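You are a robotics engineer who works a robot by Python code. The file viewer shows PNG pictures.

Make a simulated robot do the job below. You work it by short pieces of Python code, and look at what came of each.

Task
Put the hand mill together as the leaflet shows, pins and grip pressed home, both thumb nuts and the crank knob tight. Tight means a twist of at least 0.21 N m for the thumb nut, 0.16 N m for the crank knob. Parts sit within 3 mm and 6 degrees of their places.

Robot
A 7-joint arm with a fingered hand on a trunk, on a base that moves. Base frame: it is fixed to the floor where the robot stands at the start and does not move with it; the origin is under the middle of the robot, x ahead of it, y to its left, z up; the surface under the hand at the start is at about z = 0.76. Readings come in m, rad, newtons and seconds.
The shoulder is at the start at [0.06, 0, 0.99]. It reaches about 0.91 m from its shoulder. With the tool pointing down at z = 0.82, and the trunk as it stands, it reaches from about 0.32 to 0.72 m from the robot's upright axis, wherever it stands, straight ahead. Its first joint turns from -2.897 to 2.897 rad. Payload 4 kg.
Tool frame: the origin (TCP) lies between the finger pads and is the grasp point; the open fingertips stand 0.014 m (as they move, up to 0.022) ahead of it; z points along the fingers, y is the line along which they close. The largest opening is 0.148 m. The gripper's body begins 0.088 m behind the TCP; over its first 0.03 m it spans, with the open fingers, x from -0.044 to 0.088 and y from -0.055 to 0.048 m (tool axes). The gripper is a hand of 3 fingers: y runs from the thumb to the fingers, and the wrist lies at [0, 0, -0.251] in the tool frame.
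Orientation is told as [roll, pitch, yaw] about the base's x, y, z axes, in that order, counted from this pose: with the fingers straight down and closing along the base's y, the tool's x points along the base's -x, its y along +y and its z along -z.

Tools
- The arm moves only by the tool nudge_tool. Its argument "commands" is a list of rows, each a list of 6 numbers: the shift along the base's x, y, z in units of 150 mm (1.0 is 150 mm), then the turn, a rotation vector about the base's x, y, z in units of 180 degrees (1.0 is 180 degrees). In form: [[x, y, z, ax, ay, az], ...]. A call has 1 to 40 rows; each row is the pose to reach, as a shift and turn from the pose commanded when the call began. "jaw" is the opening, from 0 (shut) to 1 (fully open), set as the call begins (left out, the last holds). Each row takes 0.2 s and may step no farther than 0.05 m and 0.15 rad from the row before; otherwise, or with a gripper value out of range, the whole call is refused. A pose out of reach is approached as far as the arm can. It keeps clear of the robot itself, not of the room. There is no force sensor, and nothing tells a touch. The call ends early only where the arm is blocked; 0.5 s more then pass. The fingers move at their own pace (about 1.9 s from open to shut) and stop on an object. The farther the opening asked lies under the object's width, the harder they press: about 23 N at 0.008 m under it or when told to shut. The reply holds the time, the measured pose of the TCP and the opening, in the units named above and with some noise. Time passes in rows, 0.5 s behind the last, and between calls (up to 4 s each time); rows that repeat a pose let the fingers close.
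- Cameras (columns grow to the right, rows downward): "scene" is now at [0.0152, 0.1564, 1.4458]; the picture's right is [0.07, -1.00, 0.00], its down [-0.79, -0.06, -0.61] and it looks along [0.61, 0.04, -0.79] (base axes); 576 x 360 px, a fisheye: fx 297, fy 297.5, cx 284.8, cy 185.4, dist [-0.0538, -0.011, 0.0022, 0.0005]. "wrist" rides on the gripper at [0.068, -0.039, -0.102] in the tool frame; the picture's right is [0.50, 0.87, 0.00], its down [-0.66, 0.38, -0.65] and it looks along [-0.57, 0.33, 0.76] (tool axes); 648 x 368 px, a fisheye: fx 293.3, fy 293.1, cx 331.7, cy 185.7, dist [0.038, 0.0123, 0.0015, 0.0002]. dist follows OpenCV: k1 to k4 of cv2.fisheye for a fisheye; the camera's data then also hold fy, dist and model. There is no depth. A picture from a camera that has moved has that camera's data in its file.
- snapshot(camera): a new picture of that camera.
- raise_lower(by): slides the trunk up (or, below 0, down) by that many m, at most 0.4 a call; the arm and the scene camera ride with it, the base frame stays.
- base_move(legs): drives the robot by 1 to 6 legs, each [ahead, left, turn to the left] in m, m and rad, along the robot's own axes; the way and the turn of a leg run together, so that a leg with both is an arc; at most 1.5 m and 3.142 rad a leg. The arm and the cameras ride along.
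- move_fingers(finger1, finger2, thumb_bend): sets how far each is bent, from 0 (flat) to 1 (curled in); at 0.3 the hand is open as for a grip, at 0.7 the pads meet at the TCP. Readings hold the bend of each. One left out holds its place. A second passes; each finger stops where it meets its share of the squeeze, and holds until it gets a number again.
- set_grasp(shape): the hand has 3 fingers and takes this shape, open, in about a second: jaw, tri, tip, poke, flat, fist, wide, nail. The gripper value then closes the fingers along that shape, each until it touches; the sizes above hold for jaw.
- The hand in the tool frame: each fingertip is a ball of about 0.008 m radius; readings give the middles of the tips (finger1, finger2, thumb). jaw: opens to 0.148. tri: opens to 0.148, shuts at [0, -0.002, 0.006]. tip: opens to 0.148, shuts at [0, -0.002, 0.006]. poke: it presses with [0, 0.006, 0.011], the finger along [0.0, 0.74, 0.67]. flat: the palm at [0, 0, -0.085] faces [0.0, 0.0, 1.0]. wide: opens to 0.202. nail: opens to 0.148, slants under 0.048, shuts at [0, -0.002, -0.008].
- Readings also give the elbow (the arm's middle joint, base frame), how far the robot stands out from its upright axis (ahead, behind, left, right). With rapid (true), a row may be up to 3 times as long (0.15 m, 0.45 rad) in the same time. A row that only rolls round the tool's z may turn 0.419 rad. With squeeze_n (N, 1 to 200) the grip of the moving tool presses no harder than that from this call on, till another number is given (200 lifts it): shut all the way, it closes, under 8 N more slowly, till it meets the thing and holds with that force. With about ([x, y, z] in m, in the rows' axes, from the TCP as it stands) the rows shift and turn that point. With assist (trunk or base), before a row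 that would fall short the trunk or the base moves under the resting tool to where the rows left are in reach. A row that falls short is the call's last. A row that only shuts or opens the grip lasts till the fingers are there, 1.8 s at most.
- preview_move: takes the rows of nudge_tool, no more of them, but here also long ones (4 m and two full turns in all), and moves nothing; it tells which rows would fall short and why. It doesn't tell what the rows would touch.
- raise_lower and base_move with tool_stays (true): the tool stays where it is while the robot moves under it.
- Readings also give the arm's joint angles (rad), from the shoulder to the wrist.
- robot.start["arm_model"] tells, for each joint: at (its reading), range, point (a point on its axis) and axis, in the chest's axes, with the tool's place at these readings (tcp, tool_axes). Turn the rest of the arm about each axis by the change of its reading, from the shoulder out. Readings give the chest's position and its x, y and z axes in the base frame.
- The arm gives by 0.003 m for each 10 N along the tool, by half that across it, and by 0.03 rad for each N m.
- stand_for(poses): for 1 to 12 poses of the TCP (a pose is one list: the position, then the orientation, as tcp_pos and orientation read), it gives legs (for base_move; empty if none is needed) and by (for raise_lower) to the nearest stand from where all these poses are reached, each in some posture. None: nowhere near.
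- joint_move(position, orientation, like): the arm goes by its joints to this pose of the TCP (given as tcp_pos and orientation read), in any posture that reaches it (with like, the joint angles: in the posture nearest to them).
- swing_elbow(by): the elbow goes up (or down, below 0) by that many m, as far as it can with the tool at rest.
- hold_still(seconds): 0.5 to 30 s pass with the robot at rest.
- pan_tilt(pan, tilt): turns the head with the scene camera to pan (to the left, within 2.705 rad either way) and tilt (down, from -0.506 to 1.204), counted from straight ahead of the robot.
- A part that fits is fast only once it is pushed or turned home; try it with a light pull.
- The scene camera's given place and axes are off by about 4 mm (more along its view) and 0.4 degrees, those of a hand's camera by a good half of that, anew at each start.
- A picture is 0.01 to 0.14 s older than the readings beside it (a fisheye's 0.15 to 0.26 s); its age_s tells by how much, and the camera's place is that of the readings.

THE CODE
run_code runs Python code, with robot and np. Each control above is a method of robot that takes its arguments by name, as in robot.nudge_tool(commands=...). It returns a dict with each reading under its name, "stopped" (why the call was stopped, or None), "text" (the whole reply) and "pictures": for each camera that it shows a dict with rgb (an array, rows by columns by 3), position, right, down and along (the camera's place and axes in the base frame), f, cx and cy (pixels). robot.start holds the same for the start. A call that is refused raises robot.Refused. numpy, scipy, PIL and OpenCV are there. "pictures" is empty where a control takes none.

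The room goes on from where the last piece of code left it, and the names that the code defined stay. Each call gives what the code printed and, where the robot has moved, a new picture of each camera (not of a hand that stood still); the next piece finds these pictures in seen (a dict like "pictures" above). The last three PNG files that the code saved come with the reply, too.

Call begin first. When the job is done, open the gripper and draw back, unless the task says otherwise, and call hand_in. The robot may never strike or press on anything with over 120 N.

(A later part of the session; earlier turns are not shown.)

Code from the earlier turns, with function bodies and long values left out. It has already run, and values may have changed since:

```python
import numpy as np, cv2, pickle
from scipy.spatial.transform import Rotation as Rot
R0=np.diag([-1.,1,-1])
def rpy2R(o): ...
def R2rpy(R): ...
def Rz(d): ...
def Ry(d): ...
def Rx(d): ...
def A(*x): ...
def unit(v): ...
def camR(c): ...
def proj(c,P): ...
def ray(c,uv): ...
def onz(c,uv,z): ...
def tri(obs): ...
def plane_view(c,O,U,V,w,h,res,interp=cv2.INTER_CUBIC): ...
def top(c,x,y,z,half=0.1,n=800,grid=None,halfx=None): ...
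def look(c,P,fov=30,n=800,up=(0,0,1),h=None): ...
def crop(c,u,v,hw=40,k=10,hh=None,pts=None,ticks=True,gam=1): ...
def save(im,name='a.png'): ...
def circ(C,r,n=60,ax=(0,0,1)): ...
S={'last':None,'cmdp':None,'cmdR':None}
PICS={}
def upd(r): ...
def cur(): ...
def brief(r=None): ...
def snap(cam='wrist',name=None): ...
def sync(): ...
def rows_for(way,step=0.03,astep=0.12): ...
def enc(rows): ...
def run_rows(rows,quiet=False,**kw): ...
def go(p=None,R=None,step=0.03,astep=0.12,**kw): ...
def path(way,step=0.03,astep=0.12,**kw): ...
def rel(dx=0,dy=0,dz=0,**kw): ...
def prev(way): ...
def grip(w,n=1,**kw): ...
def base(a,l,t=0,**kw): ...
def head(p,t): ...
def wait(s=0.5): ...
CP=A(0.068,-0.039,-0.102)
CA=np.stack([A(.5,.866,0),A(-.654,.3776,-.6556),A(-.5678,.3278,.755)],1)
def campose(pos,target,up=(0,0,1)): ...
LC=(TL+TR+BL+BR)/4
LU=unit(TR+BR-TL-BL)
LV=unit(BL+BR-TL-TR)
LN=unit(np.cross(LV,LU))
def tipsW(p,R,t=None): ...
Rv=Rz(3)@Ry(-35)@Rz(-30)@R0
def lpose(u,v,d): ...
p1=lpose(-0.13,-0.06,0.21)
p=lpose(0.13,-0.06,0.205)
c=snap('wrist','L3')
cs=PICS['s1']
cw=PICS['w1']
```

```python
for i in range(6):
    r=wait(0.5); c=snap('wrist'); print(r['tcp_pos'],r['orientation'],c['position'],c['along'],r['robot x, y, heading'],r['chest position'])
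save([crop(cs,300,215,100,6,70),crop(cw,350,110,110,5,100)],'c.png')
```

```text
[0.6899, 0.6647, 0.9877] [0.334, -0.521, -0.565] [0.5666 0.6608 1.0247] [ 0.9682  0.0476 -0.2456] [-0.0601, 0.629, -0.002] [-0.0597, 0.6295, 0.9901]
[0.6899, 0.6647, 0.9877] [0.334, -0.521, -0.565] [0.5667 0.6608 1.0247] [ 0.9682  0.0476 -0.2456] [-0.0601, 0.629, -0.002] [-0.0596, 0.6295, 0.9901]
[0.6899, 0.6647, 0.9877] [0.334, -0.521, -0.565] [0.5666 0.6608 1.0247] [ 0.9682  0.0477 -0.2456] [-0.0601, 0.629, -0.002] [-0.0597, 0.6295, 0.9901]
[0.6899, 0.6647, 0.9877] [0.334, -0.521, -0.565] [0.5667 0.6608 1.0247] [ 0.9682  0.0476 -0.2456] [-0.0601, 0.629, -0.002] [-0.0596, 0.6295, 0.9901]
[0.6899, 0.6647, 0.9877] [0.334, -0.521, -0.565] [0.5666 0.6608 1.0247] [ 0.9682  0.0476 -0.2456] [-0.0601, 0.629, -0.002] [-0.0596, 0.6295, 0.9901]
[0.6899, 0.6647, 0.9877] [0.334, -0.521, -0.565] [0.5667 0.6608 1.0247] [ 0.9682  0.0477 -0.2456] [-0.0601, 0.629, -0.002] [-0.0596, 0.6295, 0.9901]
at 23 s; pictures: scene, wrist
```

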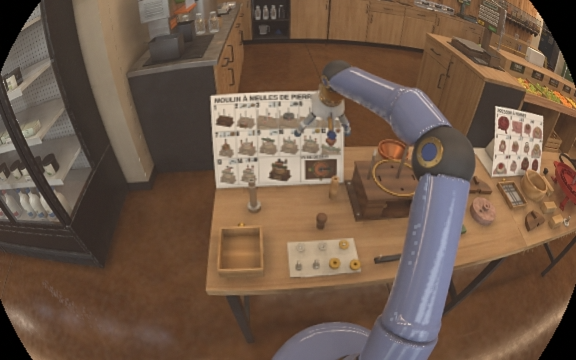

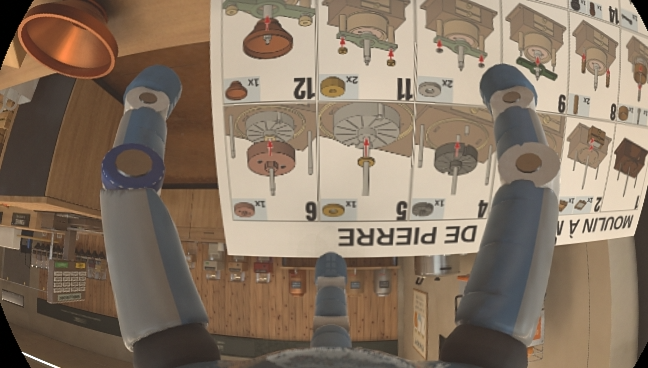

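```python
def camrel(c):
    u,s,vt=np.linalg.svd(CA); 
    return c['R'].T@(c['position']-c['tcp']), np.degrees(Rot.from_matrix((c['R'].T@camR(c))@(u@vt).T).as_rotvec())
for k in ['w1','L1','L2','L3']:
    c=PICS[k]; print(k,*camrel(c), 'world off',(c['position']-c['tcp']-c['R']@CP)*1000)
print('sleeve top',tri([(cs,(250.5,179.5)),(cw,(409,186.5))]))
print('spacer top',tri([(cs,(334.5,178)),(cw,(279.5,139.3))]))
print('grip top',tri([(cs,(320.5,216.5)),(cw,(335.5,90))]))
print('tray corner',tri([(cs,(286.5,241.5)),(cw,(396,81))]),tri([(cs,(353,237.5)),(cw,(303,36))]),tri([(cs,(289.5,276.5)),(cw,(428,32.5))]))
```

```text
w1 [ 0.0678 -0.0386 -0.1009] [0.1138 0.0674 0.1731] world off [ 0.1921  0.36   -1.0679]
L1 [ 0.0669 -0.0366 -0.0993] [ 0.0394  0.1873 -0.024 ] world off [ 3.2183  1.7277 -0.9434]
L2 [ 0.069  -0.0378 -0.1013] [0.0682 0.1632 0.1239] world off [ 0.1727  1.5313 -0.7423]
L3 [ 0.0701 -0.0382 -0.101 ] [-0.0555  0.2173 -0.0107] world off [-0.7218  1.7087 -1.6423]
sleeve top (array([0.5487, 0.8709, 0.8732]), [[0.2, 0.4], [0.1, 0.7]])
spacer top (array([0.6006, 0.6242, 0.8284]), [[-0.0, -0.0], [-0.0, -0.1]])
grip top (array([0.4823, 0.6741, 0.7905]), [[0.1, 0.1], [0.1, 0.3]])
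tray corner (array([0.4207, 0.7709, 0.7555]), [[0.4, 0.4], [0.2, 0.8]]) (array([0.4315, 0.5798, 0.7543]), [[-0.1, -0.0], [-0.0, -0.1]]) (array([0.3112, 0.765 , 0.7548]), [[0.2, 0.1], [0.1, 0.3]])
at 23 s; pictures: none, as the robot has not moved
```

```python
S['cmdp']=S['cmdp']+A(4.6,2.8,-2)/1000
Rv=Rz(3)@Ry(-18)@Rz(-30)@R0
p=lpose(0.09,0.005,0.205); 
path([(S['cmdp']+A(-0.03,0,0.0),None),(p,Rv)]); wait(0.5); c=snap('wrist','L4'); print(camrel(c))
save(plane_view(c,LC+0.09*LU+0.075*LV,LU,LV,1400,800,0.00017),'a.png')
p=lpose(-0.14,0.005,0.205); go(p); wait(0.5); c=snap('wrist','L5'); print(camrel(c))
save(plane_view(c,LC-0.12*LU+0.06*LV,LU,LV,1300,1100,0.00015),'b.png')
```

```text
pose [0.6396 0.7    0.8971] clear [0.0948 0.0057 0.0973] minz 0.8788822266387942
at [0.6403 0.7002 0.8972] err mm [0.7 0.2 0.1] rot err [ 0.1 -0.   0.1] w 0.148 q [ 0.3   0.85  0.78  1.22 -0.72  1.01 -0.59]
(array([ 0.0694, -0.039 , -0.1011]), array([0.0765, 0.12  , 0.0934]))
pose [0.6263 0.9296 0.8991] clear [0.0948 0.0057 0.0973] minz 0.880870220270104
at [0.6274 0.9297 0.8974] err mm [ 1.1  0.1 -1.7] rot err [ 0.1  0.  -0.1] w 0.148 q [-0.26  1.05  0.7   0.75 -0.79  1.24 -0.35]
(array([ 0.0678, -0.0377, -0.1019]), array([-0.0532,  0.1269,  0.0376]))
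at 27 s; pictures: scene, wrist, a.png, b.png
```

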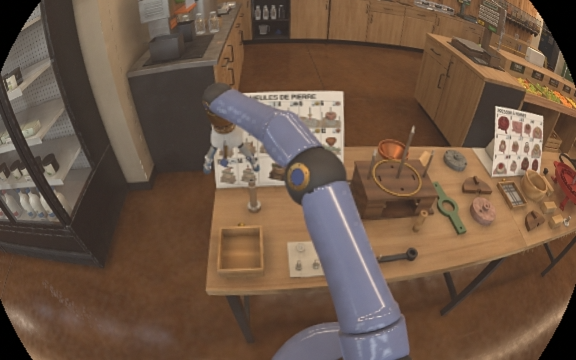

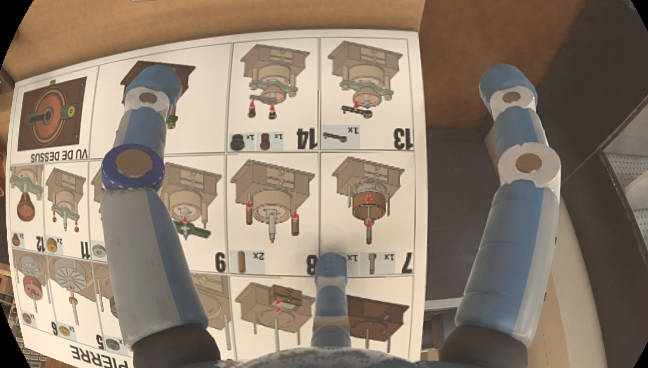

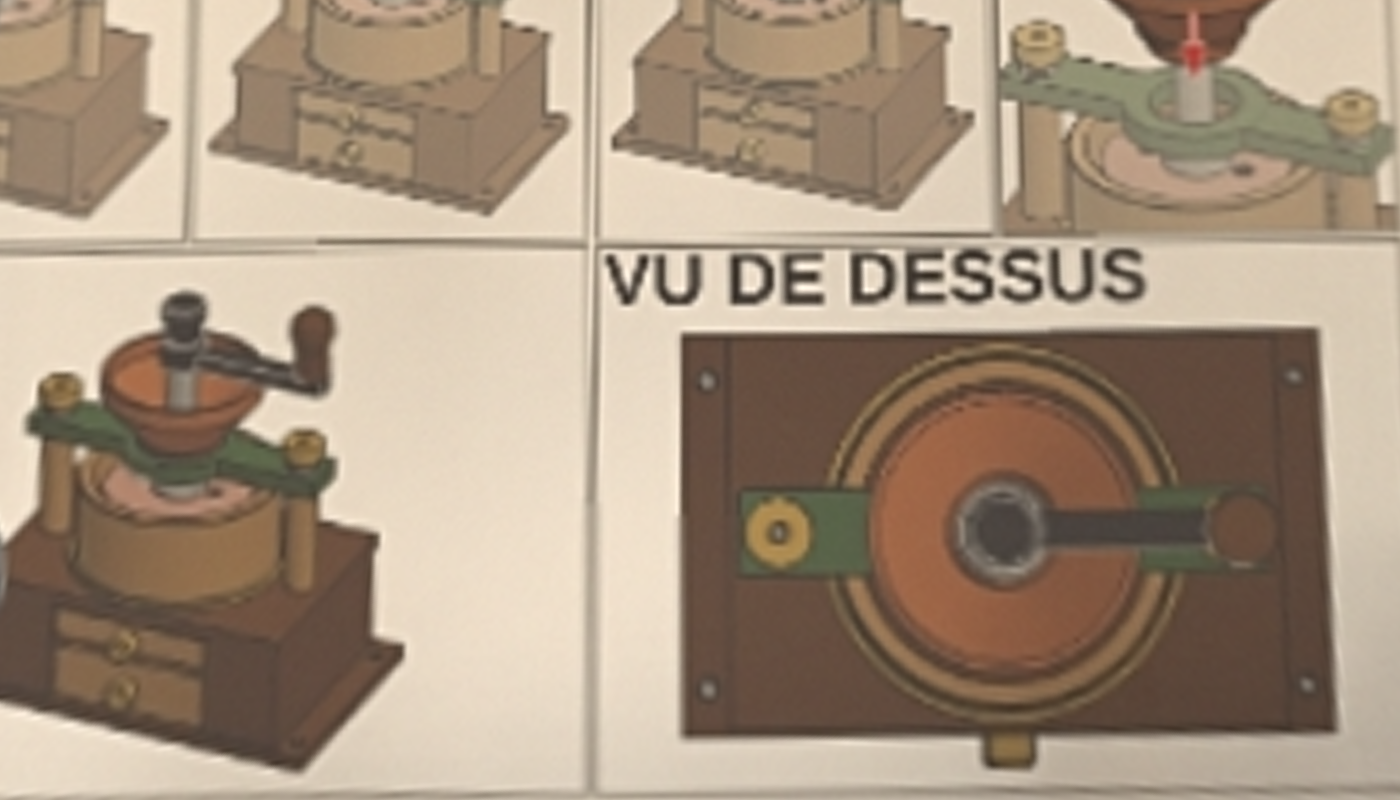

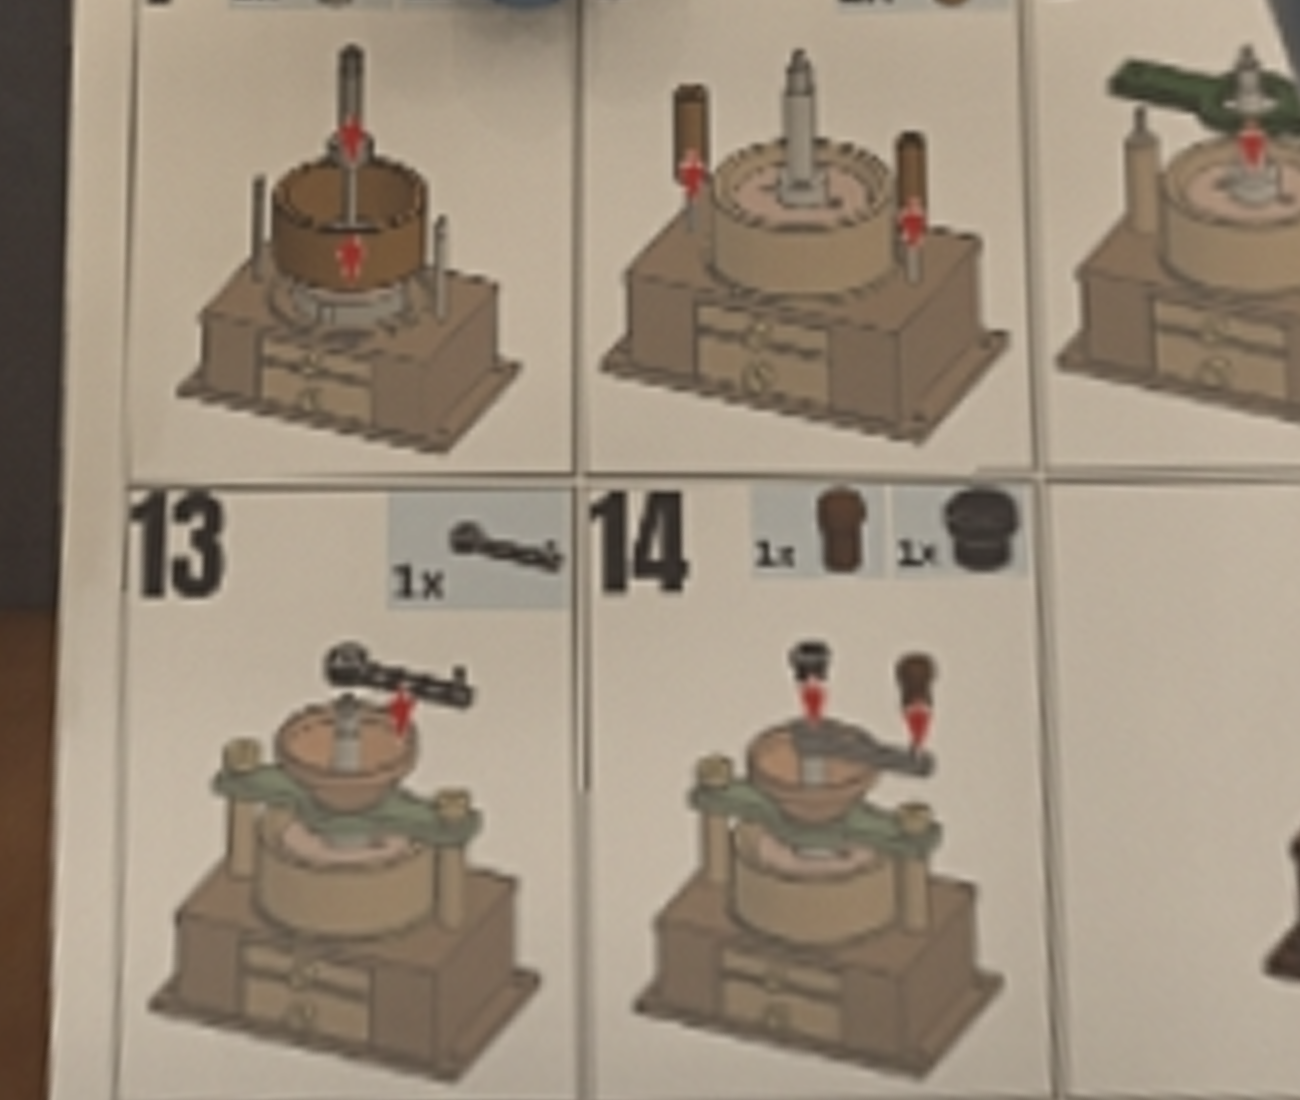

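```python
path([(S['cmdp']+A(-0.04,0,0.07),None),(A(0.42,0.75,1.12),Rz(-30)@R0)])
TAB={}
for sh in ['jaw','tri','tip','nail']:
    upd(robot.set_grasp(shape=sh)); TAB[sh]=[]
    for w in [0.148,0.12,0.09,0.06,0.045,0.03,0.02,0.01,0.0]:
        r=grip(w,quiet=True); c=snap('wrist','hand_%s_%d'%(sh,round(w*1000)))
        TAB[sh].append((w,r['grip_width'],r['bend'],r['fingertips'])); print(sh,w,r['grip_width'],r['bend'],r['fingertips'])
ims=[np.hstack([PICS['hand_%s_%d'%(sh,w)]['rgb'][:,100:560] for w in (60,30,10)]) for sh in ['jaw','tri','tip','nail']]
save(np.vstack(ims))
```

```text
at [0.4184 0.7496 1.1216] err mm [-1.6 -0.4  1.6] rot err [ 0.  -0.2  0.3] w 0.148 q [ 0.4   0.35  0.98  1.25 -0.29  1.68 -0.54]
jaw 0.148 0.148 [0.3, 0.3, 0.3] [[0.0713, 0.0416, 0.0058], [-0.0716, 0.0414, 0.0063], [0.0009, -0.0829, 0.0054]]
jaw 0.12 0.1146 [0.39, 0.39, 0.39] [[0.0567, 0.0328, 0.0063], [-0.0573, 0.0332, 0.0062], [0.0, -0.0671, 0.0059]]
jaw 0.09 0.0897 [0.46, 0.46, 0.46] [[0.0458, 0.0262, 0.006], [-0.0451, 0.0268, 0.0059], [-0.0005, -0.053, 0.0057]]
jaw 0.06 0.06 [0.54, 0.54, 0.53] [[0.0324, 0.019, 0.0056], [-0.0337, 0.0192, 0.0058], [0.0003, -0.0383, 0.0056]]
jaw 0.045 0.043 [0.61, 0.61, 0.58] [[0.0214, 0.0131, 0.0035], [-0.0223, 0.0129, 0.0037], [-0.0002, -0.028, 0.0047]]
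jaw 0.03 0.0308 [0.63, 0.62, 0.62] [[0.0184, 0.0111, 0.0047], [-0.0185, 0.0112, 0.0057], [0.0004, -0.0229, 0.0053]]
jaw 0.02 0.0188 [0.68, 0.68, 0.65] [[0.0123, 0.0068, 0.004], [-0.0117, 0.0069, 0.0038], [0.0002, -0.014, 0.0052]]
jaw 0.01 0.0093 [0.68, 0.68, 0.67] [[0.0098, 0.0064, 0.0058], [-0.0117, 0.0062, 0.0061], [-0.0002, -0.0124, 0.0054]]
jaw 0.0 0.0001 [0.7, 0.7, 0.7] [[0.0062, 0.004, 0.0065], [-0.0059, 0.004, 0.0062], [0.0001, -0.0068, 0.0059]]
tri 0.148 0.1478 [0.3, 0.3, 0.3] [[0.0704, 0.0406, 0.0059], [-0.0707, 0.0415, 0.0051], [0.0003, -0.0829, 0.0061]]
tri 0.12 0.1154 [0.38, 0.38, 0.39] [[0.0567, 0.0332, 0.0059], [-0.058, 0.0326, 0.0061], [-0.0001, -0.0675, 0.0057]]
tri 0.09 0.0899 [0.46, 0.46, 0.46] [[0.0462, 0.0263, 0.0058], [-0.0447, 0.0253, 0.0062], [0.0005, -0.0534, 0.0061]]
tri 0.06 0.0578 [0.54, 0.54, 0.54] [[0.0321, 0.0178, 0.0057], [-0.0325, 0.0188, 0.0058], [0.0002, -0.0382, 0.0065]]
tri 0.045 0.0442 [0.59, 0.59, 0.58] [[0.0256, 0.0147, 0.0052], [-0.0248, 0.014, 0.0048], [-0.0001, -0.0305, 0.0057]]
tri 0.03 0.0279 [0.64, 0.65, 0.63] [[0.0162, 0.01, 0.0052], [-0.0163, 0.0094, 0.0051], [0.0002, -0.02, 0.0046]]
tri 0.02 0.018 [0.7, 0.7, 0.65] [[0.0085, 0.0047, 0.0028], [-0.0086, 0.0054, 0.0028], [-0.0005, -0.0122, 0.0033]]
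tri 0.01 0.0098 [0.68, 0.68, 0.67] [[0.011, 0.0058, 0.0055], [-0.0111, 0.0062, 0.0054], [0.0004, -0.012, 0.0047]]
tri 0.0 0.0 [0.7, 0.7, 0.7] [[0.0044, 0.0027, 0.0061], [-0.0047, 0.0026, 0.0066], [-0.0002, -0.006, 0.0063]]
tip 0.148 0.1478 [0.3, 0.3, 0.3] [[0.0712, 0.0411, 0.0065], [-0.0708, 0.0408, 0.0063], [0.0, -0.0828, 0.0044]]
tip 0.12 0.1214 [0.38, 0.38, 0.37] [[0.0584, 0.0332, 0.0069], [-0.0588, 0.033, 0.0068], [-0.0006, -0.0678, 0.0065]]
tip 0.09 0.0897 [0.46, 0.46, 0.46] [[0.0451, 0.0265, 0.0064], [-0.0458, 0.0265, 0.0062], [-0.0003, -0.0526, 0.0055]]
tip 0.06 0.0594 [0.54, 0.54, 0.54] [[0.0328, 0.0178, 0.0061], [-0.0322, 0.0193, 0.0061], [-0.0008, -0.037, 0.0062]]
tip 0.045 0.0426 [0.58, 0.58, 0.59] [[0.0253, 0.014, 0.0065], [-0.0263, 0.015, 0.0061], [0.0001, -0.031, 0.0061]]
tip 0.03 0.0304 [0.62, 0.62, 0.61] [[0.0207, 0.0111, 0.0051], [-0.0195, 0.0107, 0.006], [-0.0003, -0.0233, 0.0053]]
tip 0.02 0.0189 [0.65, 0.65, 0.65] [[0.015, 0.008, 0.0063], [-0.0152, 0.009, 0.0055], [0.0005, -0.0185, 0.0063]]
tip 0.01 0.0099 [0.68, 0.67, 0.67] [[0.0112, 0.0062, 0.0055], [-0.0113, 0.0059, 0.0064], [0.0005, -0.0133, 0.0058]]
tip 0.0 0.0004 [0.7, 0.7, 0.7] [[0.0053, 0.0041, 0.0062], [-0.0057, 0.0036, 0.0072], [0.0002, -0.0061, 0.0053]]
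nail 0.148 0.1476 [0.3, 0.3, 0.3] [[0.0712, 0.041, 0.0065], [-0.0698, 0.041, 0.0062], [-0.0004, -0.0833, 0.0067]]
nail 0.12 0.1177 [0.38, 0.37, 0.39] [[0.0576, 0.0338, 0.0059], [-0.0585, 0.0343, 0.006], [0.0003, -0.0681, 0.0058]]
nail 0.09 0.0904 [0.46, 0.46, 0.45] [[0.0459, 0.0277, 0.0061], [-0.0467, 0.0267, 0.0056], [-0.0002, -0.0535, 0.0065]]
nail 0.06 0.0623 [0.58, 0.58, 0.48] [[0.0288, 0.0171, 0.0006], [-0.0293, 0.0171, 0.0003], [0.0, -0.0347, -0.0014]]
nail 0.045 0.0418 [0.65, 0.64, 0.51] [[0.0239, 0.013, -0.0092], [-0.024, 0.0137, -0.0091], [0.0005, -0.0305, -0.0079]]
nail 0.03 0.03 [0.67, 0.67, 0.55] [[0.02, 0.0108, -0.0078], [-0.018, 0.0109, -0.0093], [0.0004, -0.0224, -0.0074]]
nail 0.02 0.0192 [0.7, 0.7, 0.58] [[0.0146, 0.0092, -0.0086], [-0.0155, 0.009, -0.0073], [-0.0002, -0.0179, -0.008]]
nail 0.01 0.0098 [0.72, 0.73, 0.61] [[0.011, 0.0068, -0.0092], [-0.0108, 0.0058, -0.0075], [-0.0001, -0.0131, -0.0079]]
nail 0.0 0.0 [0.75, 0.74, 0.64] [[0.0065, 0.0041, -0.0082], [-0.0055, 0.0043, -0.0081], [0.0002, -0.0072, -0.0079]]
at 76 s; pictures: scene, wrist, a.png
```

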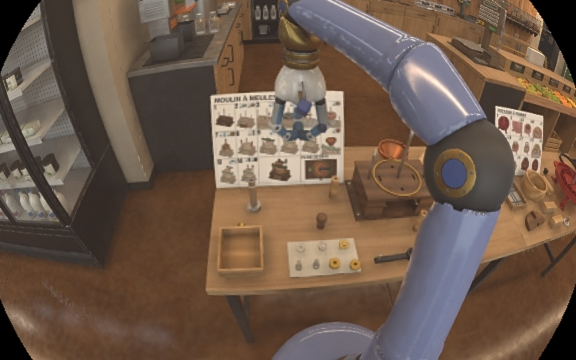

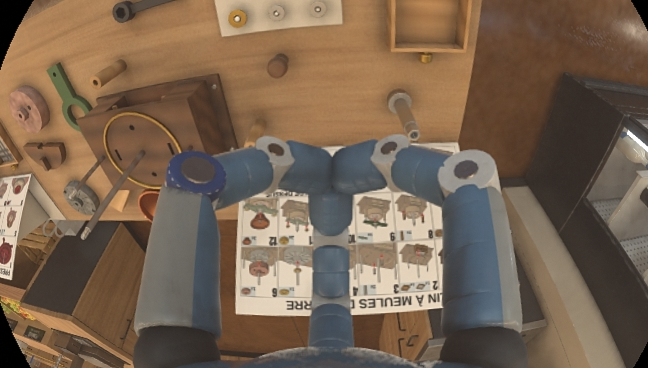

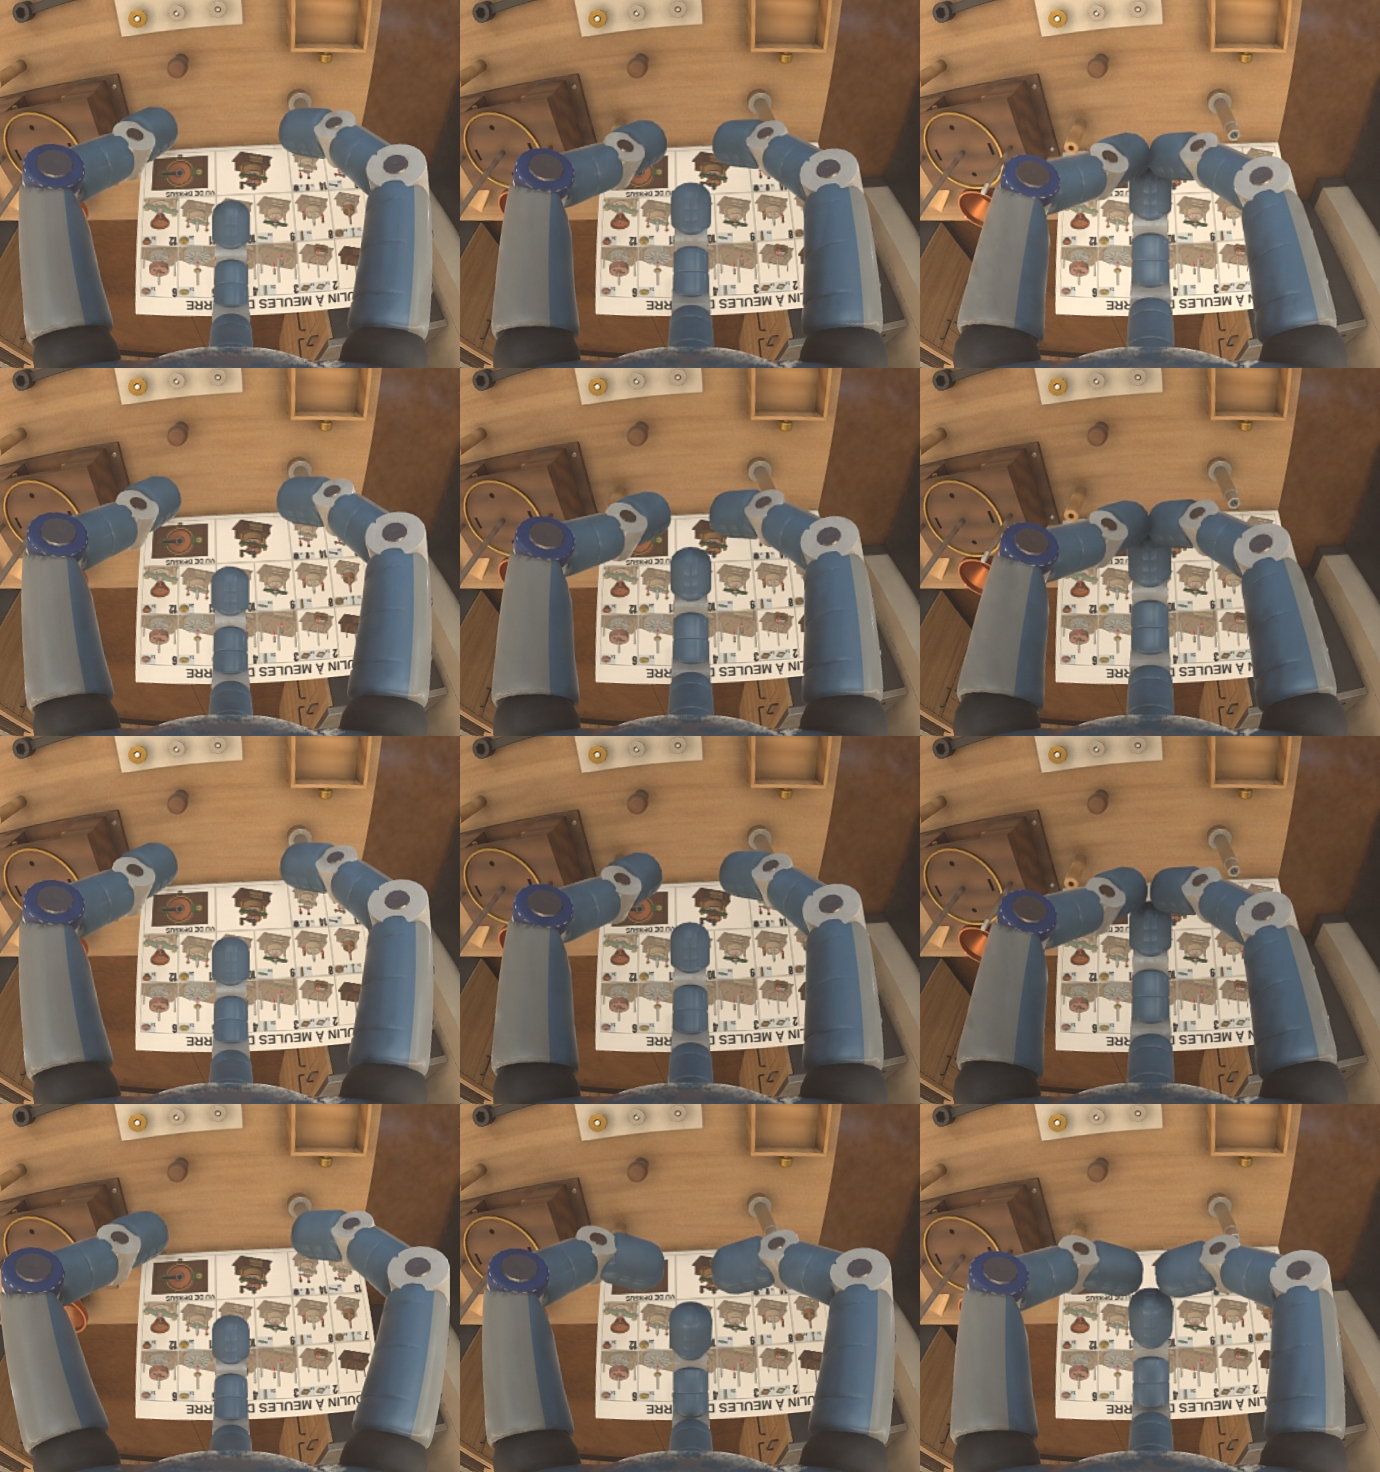

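```python
upd(robot.set_grasp(shape='jaw'))
c0=robot.start['pictures']['scene']
print('spindle top',tri([(cs,(413,126)),(c0,(191.7,95.5))]))
go(A(0.42,0.65,1.16))
base(0.03,-0.19)
head(0.0,0.85)
c=snap('scene','s2'); c=snap('wrist','w2')
```

```text
spindle top (array([0.5861, 0.428 , 1.0418]), [[-0.0, -0.4], [0.0, 0.4]])
at [0.4224 0.6506 1.1607] err mm [2.4 0.6 0.7] rot err [ 0.4 -0.3  0.1] w 0.1467 q [ 0.59  0.31  0.93  1.14 -0.25  1.8  -0.8 ]
t 79.6 tcp [0.4495, 0.459, 1.1606] rpy [  0.4  -0.1 -29.9] w 0.1467 bend [0.3, 0.3, 0.3] q [ 0.59  0.31  0.93  1.14 -0.26  1.8  -0.8 ] stop None
[-0.033, 0.4372, -0.01]
at 81 s; pictures: scene, wrist
```

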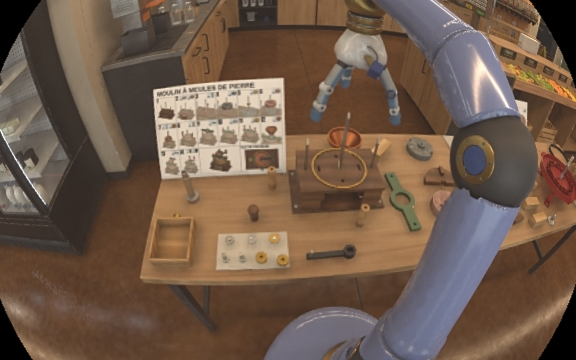

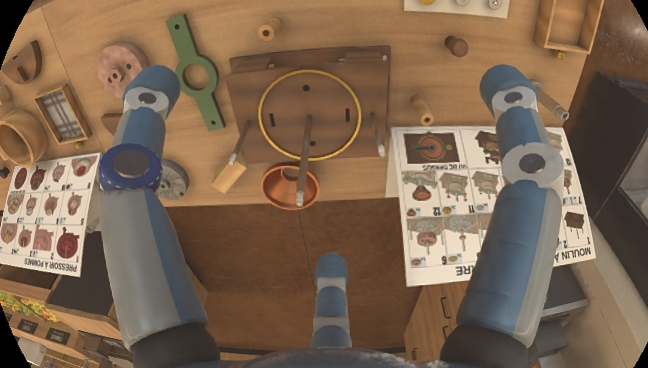

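```python
def toolcam(c):
    d=dict(c); d['position']=CP.copy(); u,s,vt=np.linalg.svd(CA); M=u@vt; d['right'],d['down'],d['along']=M.T; return d
def onplane(c,uv,P0,N):
    d=ray(c,uv); t=((np.array(P0)-c['position'])@N)/(d@N); return c['position']+d*(t[...,None] if d.ndim>1 else t)
tc=toolcam(PICS['w2'])
for nm,uv in dict(knuckle=(133,163),dip=(148,98),base=(175,345),k30=(55+100,165),d30=(168+100-460+460-0,140)).items():
    print(nm,onplane(tc,uv,[0.012,0,0],A(1,0,0)))
M0=A(0.586,0.428,0)
CAL=[]
for i,(yaw,back,z,lat) in enumerate([(-30,0.07,1.10,0.0),(20,0.07,1.10,0),(-80,0.07,1.10,0),(-120,0.06,1.10,0),(-165,0.05,1.10,0),(-210,0.04,1.10,0),(-120,0.12,1.16,0),(-30,0.15,1.08,0.08),(-30,0.15,1.08,-0.1)]):
    d=Rz(yaw+30)@A(1,0,0); l=Rz(yaw+30)@A(0,1,0)
    p=M0-back*d+lat*l; p[2]=z
    Rt=Rz(yaw)@R0
    # turn by the short known way
    y0=np.degrees(R2rpy(S['cmdR'])[2]); y0=y0-360 if y0>90 else y0
    mid=Rz((y0+yaw)/2)@R0
    path([((S['cmdp']+p)/2,mid),(p,Rt)]); wait(0.5); c=snap('wrist','cal%d'%i); CAL.append(c); print(camrel(c))
save(np.vstack([np.hstack([CAL[i]['rgb'],CAL[i+1]['rgb']]) for i in (0,2,4,6)]))
```

```text
knuckle [ 0.012  -0.063  -0.0514]
dip [ 0.012  -0.0737 -0.0238]
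base [ 0.012  -0.0383 -0.0882]
k30 [ 0.012  -0.0578 -0.0491]
d30 [ 0.012  -0.0316 -0.0182]
at [0.5161 0.4276 1.1013] err mm [ 0.1 -0.4  1.3] rot err [-0.2  0.1  0.1] w 0.1467 q [ 0.5   0.52  0.86  1.05 -0.39  1.72 -0.83]
(array([ 0.0678, -0.0385, -0.1004]), array([-0.0377,  0.0313, -0.053 ]))
at [0.5414 0.3746 1.1015] err mm [0.4 0.2 1.5] rot err [0.3 0.  0.1] w 0.1467 q [ 0.54  0.66  0.96  0.86 -0.54  1.82 -1.77]
(array([ 0.0685, -0.0396, -0.1003]), array([-0.1297,  0.1613, -0.0329]))
at [0.542  0.4816 1.1005] err mm [ 1.  -0.   0.5] rot err [ 0.1  0.1 -0. ] w 0.1467 q [ 0.24  0.59  0.69  0.87 -0.37  1.77  0.1 ]
(array([ 0.0681, -0.0395, -0.1011]), array([0.0595, 0.0498, 0.1363]))
at [0.5847 0.4867 1.1024] err mm [-1.3 -1.3  2.4] rot err [ 0.2 -0.4 -0.2] w 0.1467 q [-0.01  0.87  0.5   0.29 -0.42  2.    0.69]
(array([ 0.0709, -0.0394, -0.1004]), array([ 0.0323,  0.0567, -0.0077]))
at [0.585  0.4868 1.1021] err mm [-36.4  23.4   2.1] rot err [-0.1 -0.7 44.9] w 0.1467 q [-0.01  0.87  0.5   0.3  -0.42  2.    0.68]
(array([ 0.0708, -0.0393, -0.1004]), array([ 0.0342,  0.0603, -0.0175]))
at [0.5896 0.4522 1.0995] err mm [-36.4  24.2  -0.5] rot err [-0.3 -0.6 44.8] w 0.1467 q [ 0.01  0.89  0.33  0.22 -0.29  2.02  1.37]
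(array([ 0.0673, -0.0396, -0.1017]), array([-0.0675,  0.1857, -0.0475]))
at [0.5747 0.4909 1.1202] err mm [-11.3 -57.1 -39.8] rot err [  0.   -0.9 -16.1] w 0.1467 q [-0.1   0.83  0.05  0.26 -0.04  2.03  0.91]
(array([ 0.0687, -0.0401, -0.1011]), array([ 0.1274,  0.0029, -0.0606]))
at [0.4243 0.4505 1.0385] err mm [-11.7 -57.5 -41.5] rot err [  1.1   0.3 -16.2] w 0.1467 q [ 0.19  0.11  0.24  1.67 -0.01  1.36 -0.72]
(array([ 0.0685, -0.0389, -0.1021]), array([ 0.0669,  0.0791, -0.0672]))
at [0.4249 0.2692 1.0409] err mm [-11.1 -58.8 -39.1] rot err [  1.2   0.3 -16.2] w 0.1467 q [ 0.45  0.22  0.05  1.53  0.01  1.4  -1.17]
(array([ 0.0691, -0.039 , -0.1014]), array([-0.0105,  0.0649,  0.0472]))
at 103 s; pictures: scene, wrist, a.png
```

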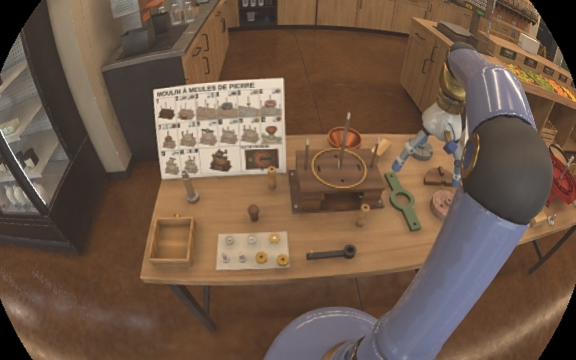

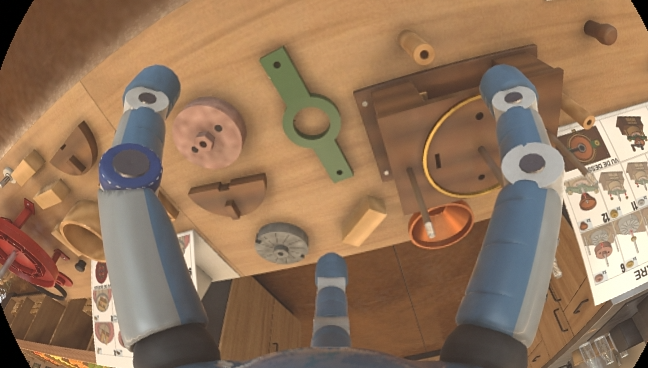

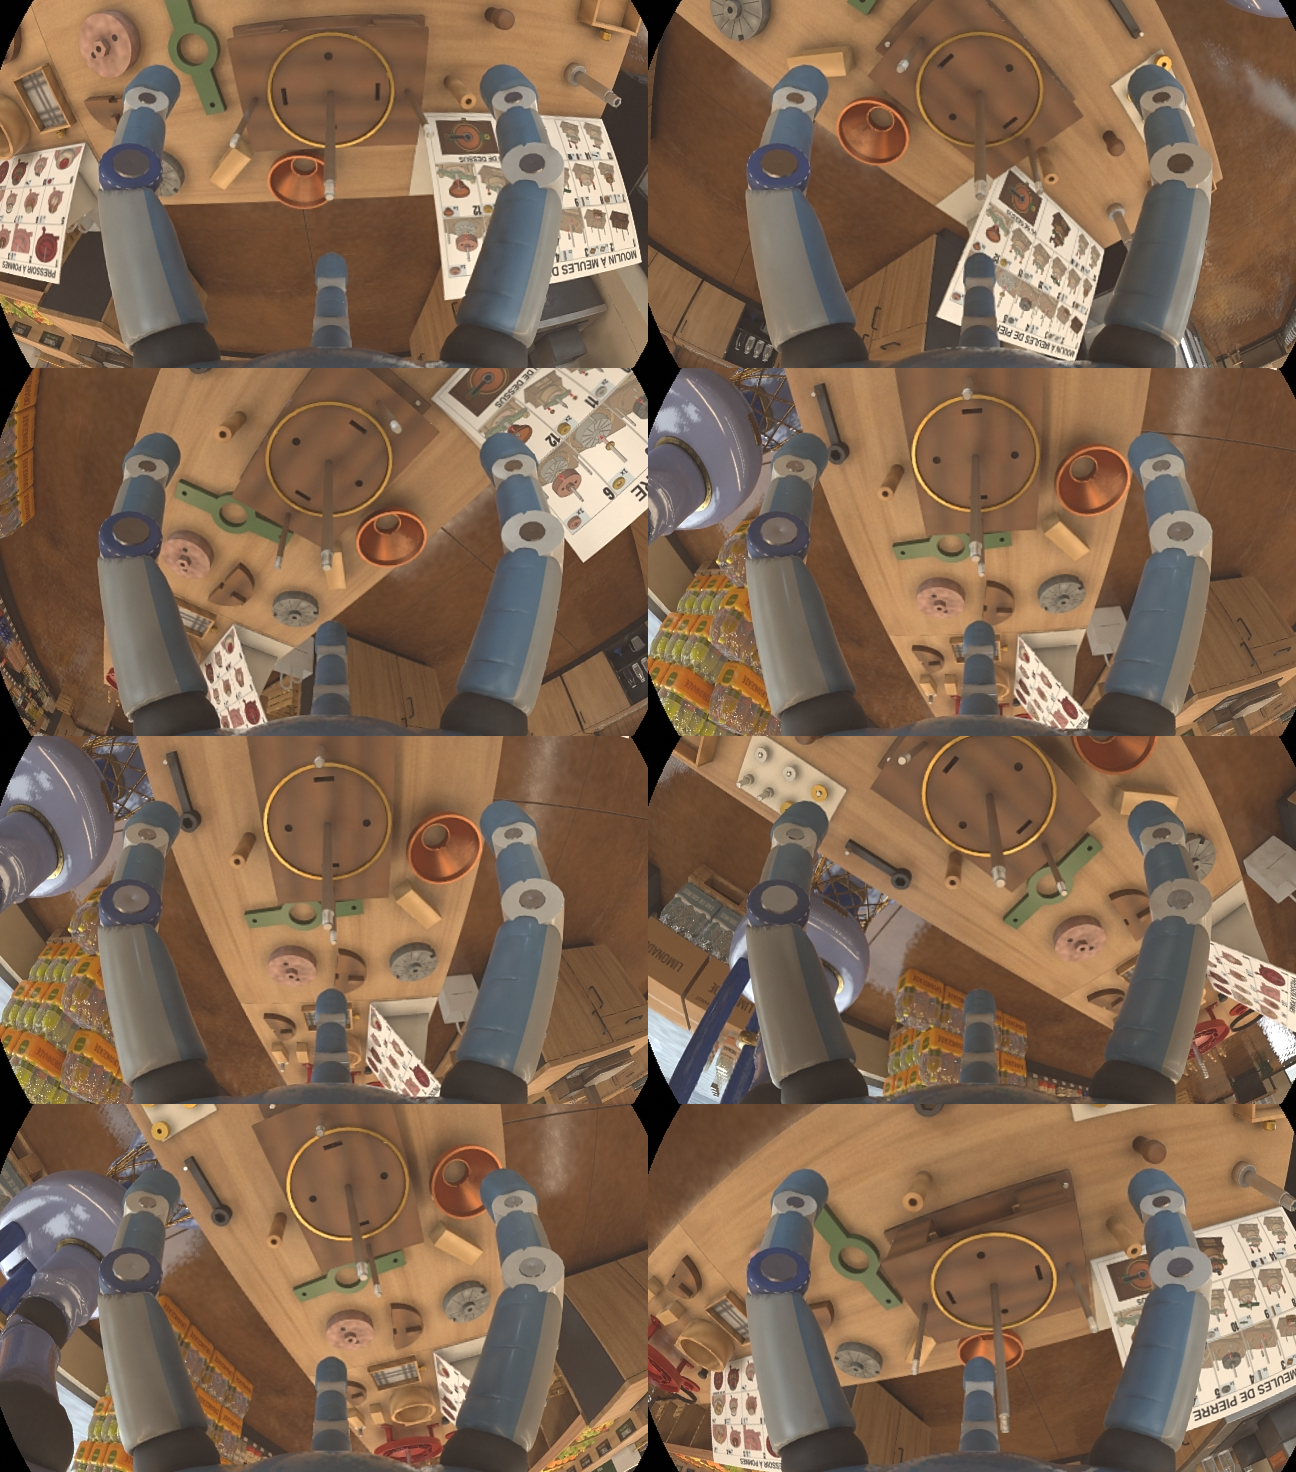

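```python
lib3=r'''
def run_rows(rows,quiet=False,tol=0.008,atol=4,check=True,**kw):
    while rows:
        n=min(40,len(rows))
        for i in range(n):
            if Rot.from_matrix(rows[i][1]@S['cmdR'].T).magnitude()>2.9: n=i; break
        ch,rows=rows[:n],rows[n:]
        cm=enc(ch)
        if check and np.abs(np.array(cm)).max()>1e-6:
            t=robot.preview_move(commands=cm)['text']
            if 'every row is in reach' not in t:
                print('PREVIEW:',t); raise RuntimeError('preview')
        r=upd(robot.nudge_tool(commands=cm,**kw))
        S['cmdp'],S['cmdR']=ch[-1]
        p,R=cur()
        extra=[l for l in r['text'].split('\n') if not any(l.startswith(k) for k in KNOWN)]
        if extra: print('MSG',extra)
        if r['stopped'] or any('short' in l for l in extra):
            print('STOPPED:',r['stopped'],'at',p,'cmd',S['cmdp']); sync(); raise RuntimeError('stopped')
        if np.linalg.norm(p-S['cmdp'])>tol or np.degrees(Rot.from_matrix(R@S['cmdR'].T).magnitude())>atol:
            print('DEVIATION at',p,'cmd',S['cmdp'],np.degrees(Rot.from_matrix(R@S['cmdR'].T).as_rotvec()),r['text'][:200]); raise RuntimeError('dev')
        kw.pop('jaw',None)
    if not quiet:
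        print('at',p,'err mm',np.round((p-S['cmdp'])*1000,1),'rot err',np.round(np.degrees(Rot.from_matrix(R@S['cmdR'].T).as_rotvec()),1),'w',r['grip_width'],'q',np.round(r['joint angles'],2))
    return r
KNOWN=['t:','tcp_pos','orientation','grip_width','shape','bend','fingertips','joint angles','elbow','trunk travel','robot x','stands out','chest','head pan']
def lift(by,**kw):
    r=upd(robot.raise_lower(by=by,**kw)); sync(); brief(); return r
'''
open('lib3.py','w').write(lib3); exec(lib3); sync()
print(S['last']['text'])
from scipy.optimize import least_squares
def handmask(c):
    m=np.full((368,648),255,np.uint8)
    cv2.fillPoly(m,[np.array([(115,58),(190,58),(195,230),(235,340),(235,368),(110,368),(92,170)]),np.array([(470,58),(545,58),(572,170),(545,368),(430,368),(470,230)]),np.array([(305,245),(357,245),(360,340),(440,345),(440,368),(225,368),(225,345),(303,340)])],0)
    return m
def feats(c,z=0.8):
    n=900; res=0.9/n; O=A(0.58,0.43,z)
    xs=(np.arange(n)-n/2)*res
    P=O+xs[None,:,None]*A(0,-1,0)+xs[:,None,None]*A(-1,0,0)
    uv=proj(c,P).astype(np.float32)
    im=cv2.remap(c['rgb'],uv[...,0],uv[...,1],cv2.INTER_CUBIC); m=cv2.remap(handmask(c),uv[...,0],uv[...,1],cv2.INTER_NEAREST)
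    m=cv2.erode(m,np.ones((15,15),np.uint8))
    kp,de=cv2.SIFT_create(contrastThreshold=0.02).detectAndCompute(cv2.cvtColor(im,cv2.COLOR_RGB2GRAY),m)
    keep=[i for i,k in enumerate(kp) if k.size<22]
    pts=np.array([kp[i].pt for i in keep])-0.25
    W=O+((pts[:,0]-n/2)*res)[:,None]*A(0,-1,0)+((pts[:,1]-n/2)*res)[:,None]*A(-1,0,0)
    return proj(c,W),de[keep]
cams=[PICS['w2']]+[CAL[i] for i in (0,1,2,3,5,6,7,8)]
F=[feats(c) for c in cams]
MT=[]
bf=cv2.BFMatcher()
for i in range(len(cams)):
    for j in range(i+1,len(cams)):
        k=0
        for m,n in bf.knnMatch(F[i][1],F[j][1],k=2):
            if m.distance<0.7*n.distance:
                a,b=F[i][0][m.queryIdx],F[j][0][m.trainIdx]
                P,e=tri([(cams[i],a),(cams[j],b)])
                if np.abs(e).max()<3 and 0.73<P[2]<1.05: MT.append((i,j,a,b,P)); k+=1
        print(i,j,k,end=' | ')
print(len(MT))
```

```text
t: 103.2
tcp_pos: [0.425, 0.2695, 1.0407]
orientation: [0.012, 0.015, -0.807]
grip_width: 0.1467
shape: jaw
bend: [0.3, 0.3, 0.3]
fingertips: [[0.0711, 0.0411, 0.0057], [-0.0719, 0.0402, 0.0061], [-0.0001, -0.0812, 0.0056]]
joint angles: [0.447, 0.215, 0.051, 1.532, 0.005, 1.403, -1.169]
elbow: [0.1284, 0.3953, 1.3132]
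trunk travel left (down, up): [-0.425, 0.165]
robot x, y, heading: [-0.0331, 0.4374, -0.01]
stands out: [0.547, 0.328, 0.329, 0.295]
chest position: [-0.0309, 0.4389, 0.9919]
chest axes: [[1.0, -0.0073, -0.0001], [0.0073, 1.0, 0.0], [0.0001, 0.0, 1.0]]
head pan, tilt: [0.0, 0.85]
0 1 86 | 0 2 29 | 0 3 57 | 0 4 6 | 0 5 6 | 0 6 3 | 0 7 25 | 0 8 26 | 1 2 23 | 1 3 32 | 1 4 8 | 1 5 7 | 1 6 6 | 1 7 20 | 1 8 21 | 2 3 10 | 2 4 10 | 2 5 7 | 2 6 0 | 2 7 4 | 2 8 16 | 3 4 31 | 3 5 15 | 3 6 24 | 3 7 14 | 3 8 10 | 4 5 53 | 4 6 70 | 4 7 15 | 4 8 13 | 5 6 41 | 5 7 13 | 5 8 5 | 6 7 8 | 6 8 7 | 7 8 12 | 733
at 103 s; pictures: none, as the robot has not moved
```

```python
def withpose(c,p,R):
    d=dict(c); d['position']=p; d['right'],d['down'],d['along']=R.T; return d
I_=np.array([m[0] for m in MT]); J_=np.array([m[1] for m in MT])
ident=withpose(cams[0],np.zeros(3),np.eye(3))
RA=ray(ident,np.array([m[2] for m in MT])); RB=ray(ident,np.array([m[3] for m in MT]))
u,s,vt=np.linalg.svd(CA); CAo=u@vt
def epi(Ps,Rs):
    Ps=np.array(Ps);Rs=np.array(Rs)
    a=np.einsum('nij,nj->ni',Rs[I_],RA); b=np.einsum('nij,nj->ni',Rs[J_],RB); t=Ps[J_]-Ps[I_]
    n=np.cross(a,b); nn=np.linalg.norm(n,axis=1)
    d=(t*n).sum(1)/nn
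    la=(np.cross(t,b)*n).sum(1)/nn**2; lb=(np.cross(t,a)*n).sum(1)/nn**2
    return d/np.sqrt(la**2+lb**2)*293
def poses(x,mode,per=None):
    Ps=[];Rs=[]
    for k,c in enumerate(cams):
        if mode=='cam': p,R=c['position'],camR(c)
        else: p,R=c['tcp']+c['R']@CP,c['R']@CAo
        p2=p+R@x[:3]/1000; R2=R@Rot.from_rotvec(np.radians(x[3:6])).as_matrix()
        if per is not None: p2=p2+per[k,:3]/1000; R2=Rot.from_rotvec(np.radians(per[k,3:])).as_matrix()@R2
        Ps.append(p2);Rs.append(R2)
    return Ps,Rs
for mode in ['cam','tcp']:
    f=lambda x: np.r_[epi(*poses(x,mode)),x[:3]/2.5*0.25,x[3:6]/0.25*0.25]
    print(mode,'before',np.median(np.abs(f(np.zeros(6)))))
    r=least_squares(f,np.zeros(6),loss='soft_l1',f_scale=0.3); print(r.x,np.median(np.abs(r.fun)))
    N=len(cams)
    g=lambda x: np.r_[epi(*poses(x,mode,x[6:].reshape(N,6))),x[:3]/2.5*0.25,x[3:6]/0.25*0.25,(x[6:].reshape(N,6)/A(1,1,1,.1,.1,.1)).ravel()*0.25]
    r=least_squares(g,np.zeros(6+6*N),loss='soft_l1',f_scale=0.3); print(r.x[:6],np.median(np.abs(r.fun[:len(MT)]))); print(np.round(r.x[6:].reshape(N,6),2))
```

```text
cam before 0.4784950804021159
[ 0.1916  3.786  -8.2778 -0.2416  0.1601 -0.0835] 0.36973340088321155
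[ 0.6718 -1.416  -1.2322 -0.1998  0.0467  0.1459] 0.1418427678833744
[[-0.73  0.29  1.74 -0.03 -0.05 -0.01]
 [-0.31 -0.4   0.92  0.03  0.05 -0.08]
 [-0.57 -0.23  0.43  0.   -0.25  0.03]
 [ 0.19  0.13  0.89  0.17 -0.05 -0.05]
 [-0.64 -1.07 -0.35 -0.03  0.01  0.03]
 [ 0.46  0.7  -0.98 -0.01  0.08  0.07]
 [ 0.    0.25 -1.68 -0.06 -0.09  0.02]
 [ 0.82 -0.03  0.06  0.    0.06 -0.06]
 [ 0.89  0.16 -1.16 -0.    0.07  0.02]]
tcp before 0.4310685877407772
[  0.1452   6.183  -10.133   -0.1153   0.1899  -0.0241] 0.30504975481155283
[ 0.2455 -1.7647 -1.4589 -0.1571  0.1125  0.1129] 0.14651899310121427
[[-0.09  1.3   1.83 -0.13  0.02 -0.11]
 [ 0.24 -0.55  0.32  0.05 -0.02 -0.02]
 [-0.9  -1.02 -0.03  0.06 -0.11  0.05]
 [-0.25 -0.57  1.01  0.14 -0.04 -0.17]
 [ 0.49  0.61 -0.87 -0.02  0.01  0.03]
 [-0.26 -0.1  -0.36 -0.05 -0.02  0.1 ]
 [-0.4   0.48 -1.56 -0.02 -0.    0.07]
 [ 0.53 -0.3   0.85 -0.02  0.05 -0.  ]
 [ 0.57  0.33 -0.94  0.    0.04 -0.01]]
at 103 s; pictures: none, as the robot has not moved
```

```python
lib4=r'''
u_,s_,vt_=np.linalg.svd(CA); CAo=u_@vt_
MNT=A(0.45,-1.6,-1.35,-0.18,0.08,0.13)
def withpose(c,p,R):
    d=dict(c); d['position']=np.array(p); d['right'],d['down'],d['along']=R.T; return d
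def fix(c):
    if 'raw' not in c: c['raw']=(np.array(c['position']),camR(c))
    p1,R1=c['raw']; p2,R2=c['tcp']+c['R']@CP,c['R']@CAo
    p=(p1+p2)/2; R=Rot.from_matrix([R1,R2]).mean().as_matrix()
    c.update(withpose(c,p+R@MNT[:3]/1000,R@Rot.from_rotvec(np.radians(MNT[3:])).as_matrix())); return c
def snap(cam='wrist',name=None,n=1,settle=True):
    if settle: wait(0.5)
    c=dict(robot.snapshot(camera=cam)['pictures'][cam])
    if n>1:
        acc=c['rgb'].astype(np.float32)
        for i in range(n-1): acc+=robot.snapshot(camera=cam)['pictures'][cam]['rgb']
        c['rgb']=np.clip(acc/n+0.5,0,255).astype(np.uint8)
    c['tcp'],c['R']=cur(); c['tips']=np.array(S['last']['fingertips']); c['q']=np.array(S['last']['joint angles']); c['cmd']=(S['cmdp'].copy(),S['cmdR'].copy()); c['w']=S['last']['grip_width']
    if cam=='wrist': fix(c)
    if name: PICS[name]=c
    return c
def toolcam(c): return withpose(c,CP+CAo@MNT[:3]/1000,CAo@Rot.from_rotvec(np.radians(MNT[3:])).as_matrix())
def onplane(c,uv,P0,N):
    N=np.array(N,float); d=ray(c,uv); t=((np.array(P0)-c['position'])@N)/(d@N); return c['position']+d*(t[...,None] if d.ndim>1 else t)
def Rt(yaw,tilt=0,az=0):
    "yaw about the tool's own axis, then fingers tilted toward azimuth az"
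    return Rz(az)@Ry(-tilt)@Rz(-az)@Rz(yaw)@R0
def big(c,k=2): return cv2.resize(c['rgb'],None,fx=k,fy=k,interpolation=cv2.INTER_CUBIC)
'''
open('lib4.py','w').write(lib4); exec(lib4)
for k,c in PICS.items():
    if c['rgb'].shape[1]==648: fix(c)
path([(A(0.38,0.40,1.02),Rt(-30,10)),(A(0.38,0.44,0.90),Rt(-30,22))])
c=snap('wrist','front1',n=3)
save(look(c,[0.52,0.43,0.80],64,1400,h=800))
```

```text
MSG ["joints allow a turn about the tool's z of: [5.236, -2.094]"]
at [0.3798 0.4416 0.8965] err mm [-0.2  1.6 -3.5] rot err [-0.3  0.2 -0. ] w 0.1467 q [ 0.25 -0.11  0.26  2.45  0.05  0.42 -1.09]
at 106 s; pictures: scene, wrist, a.png
```

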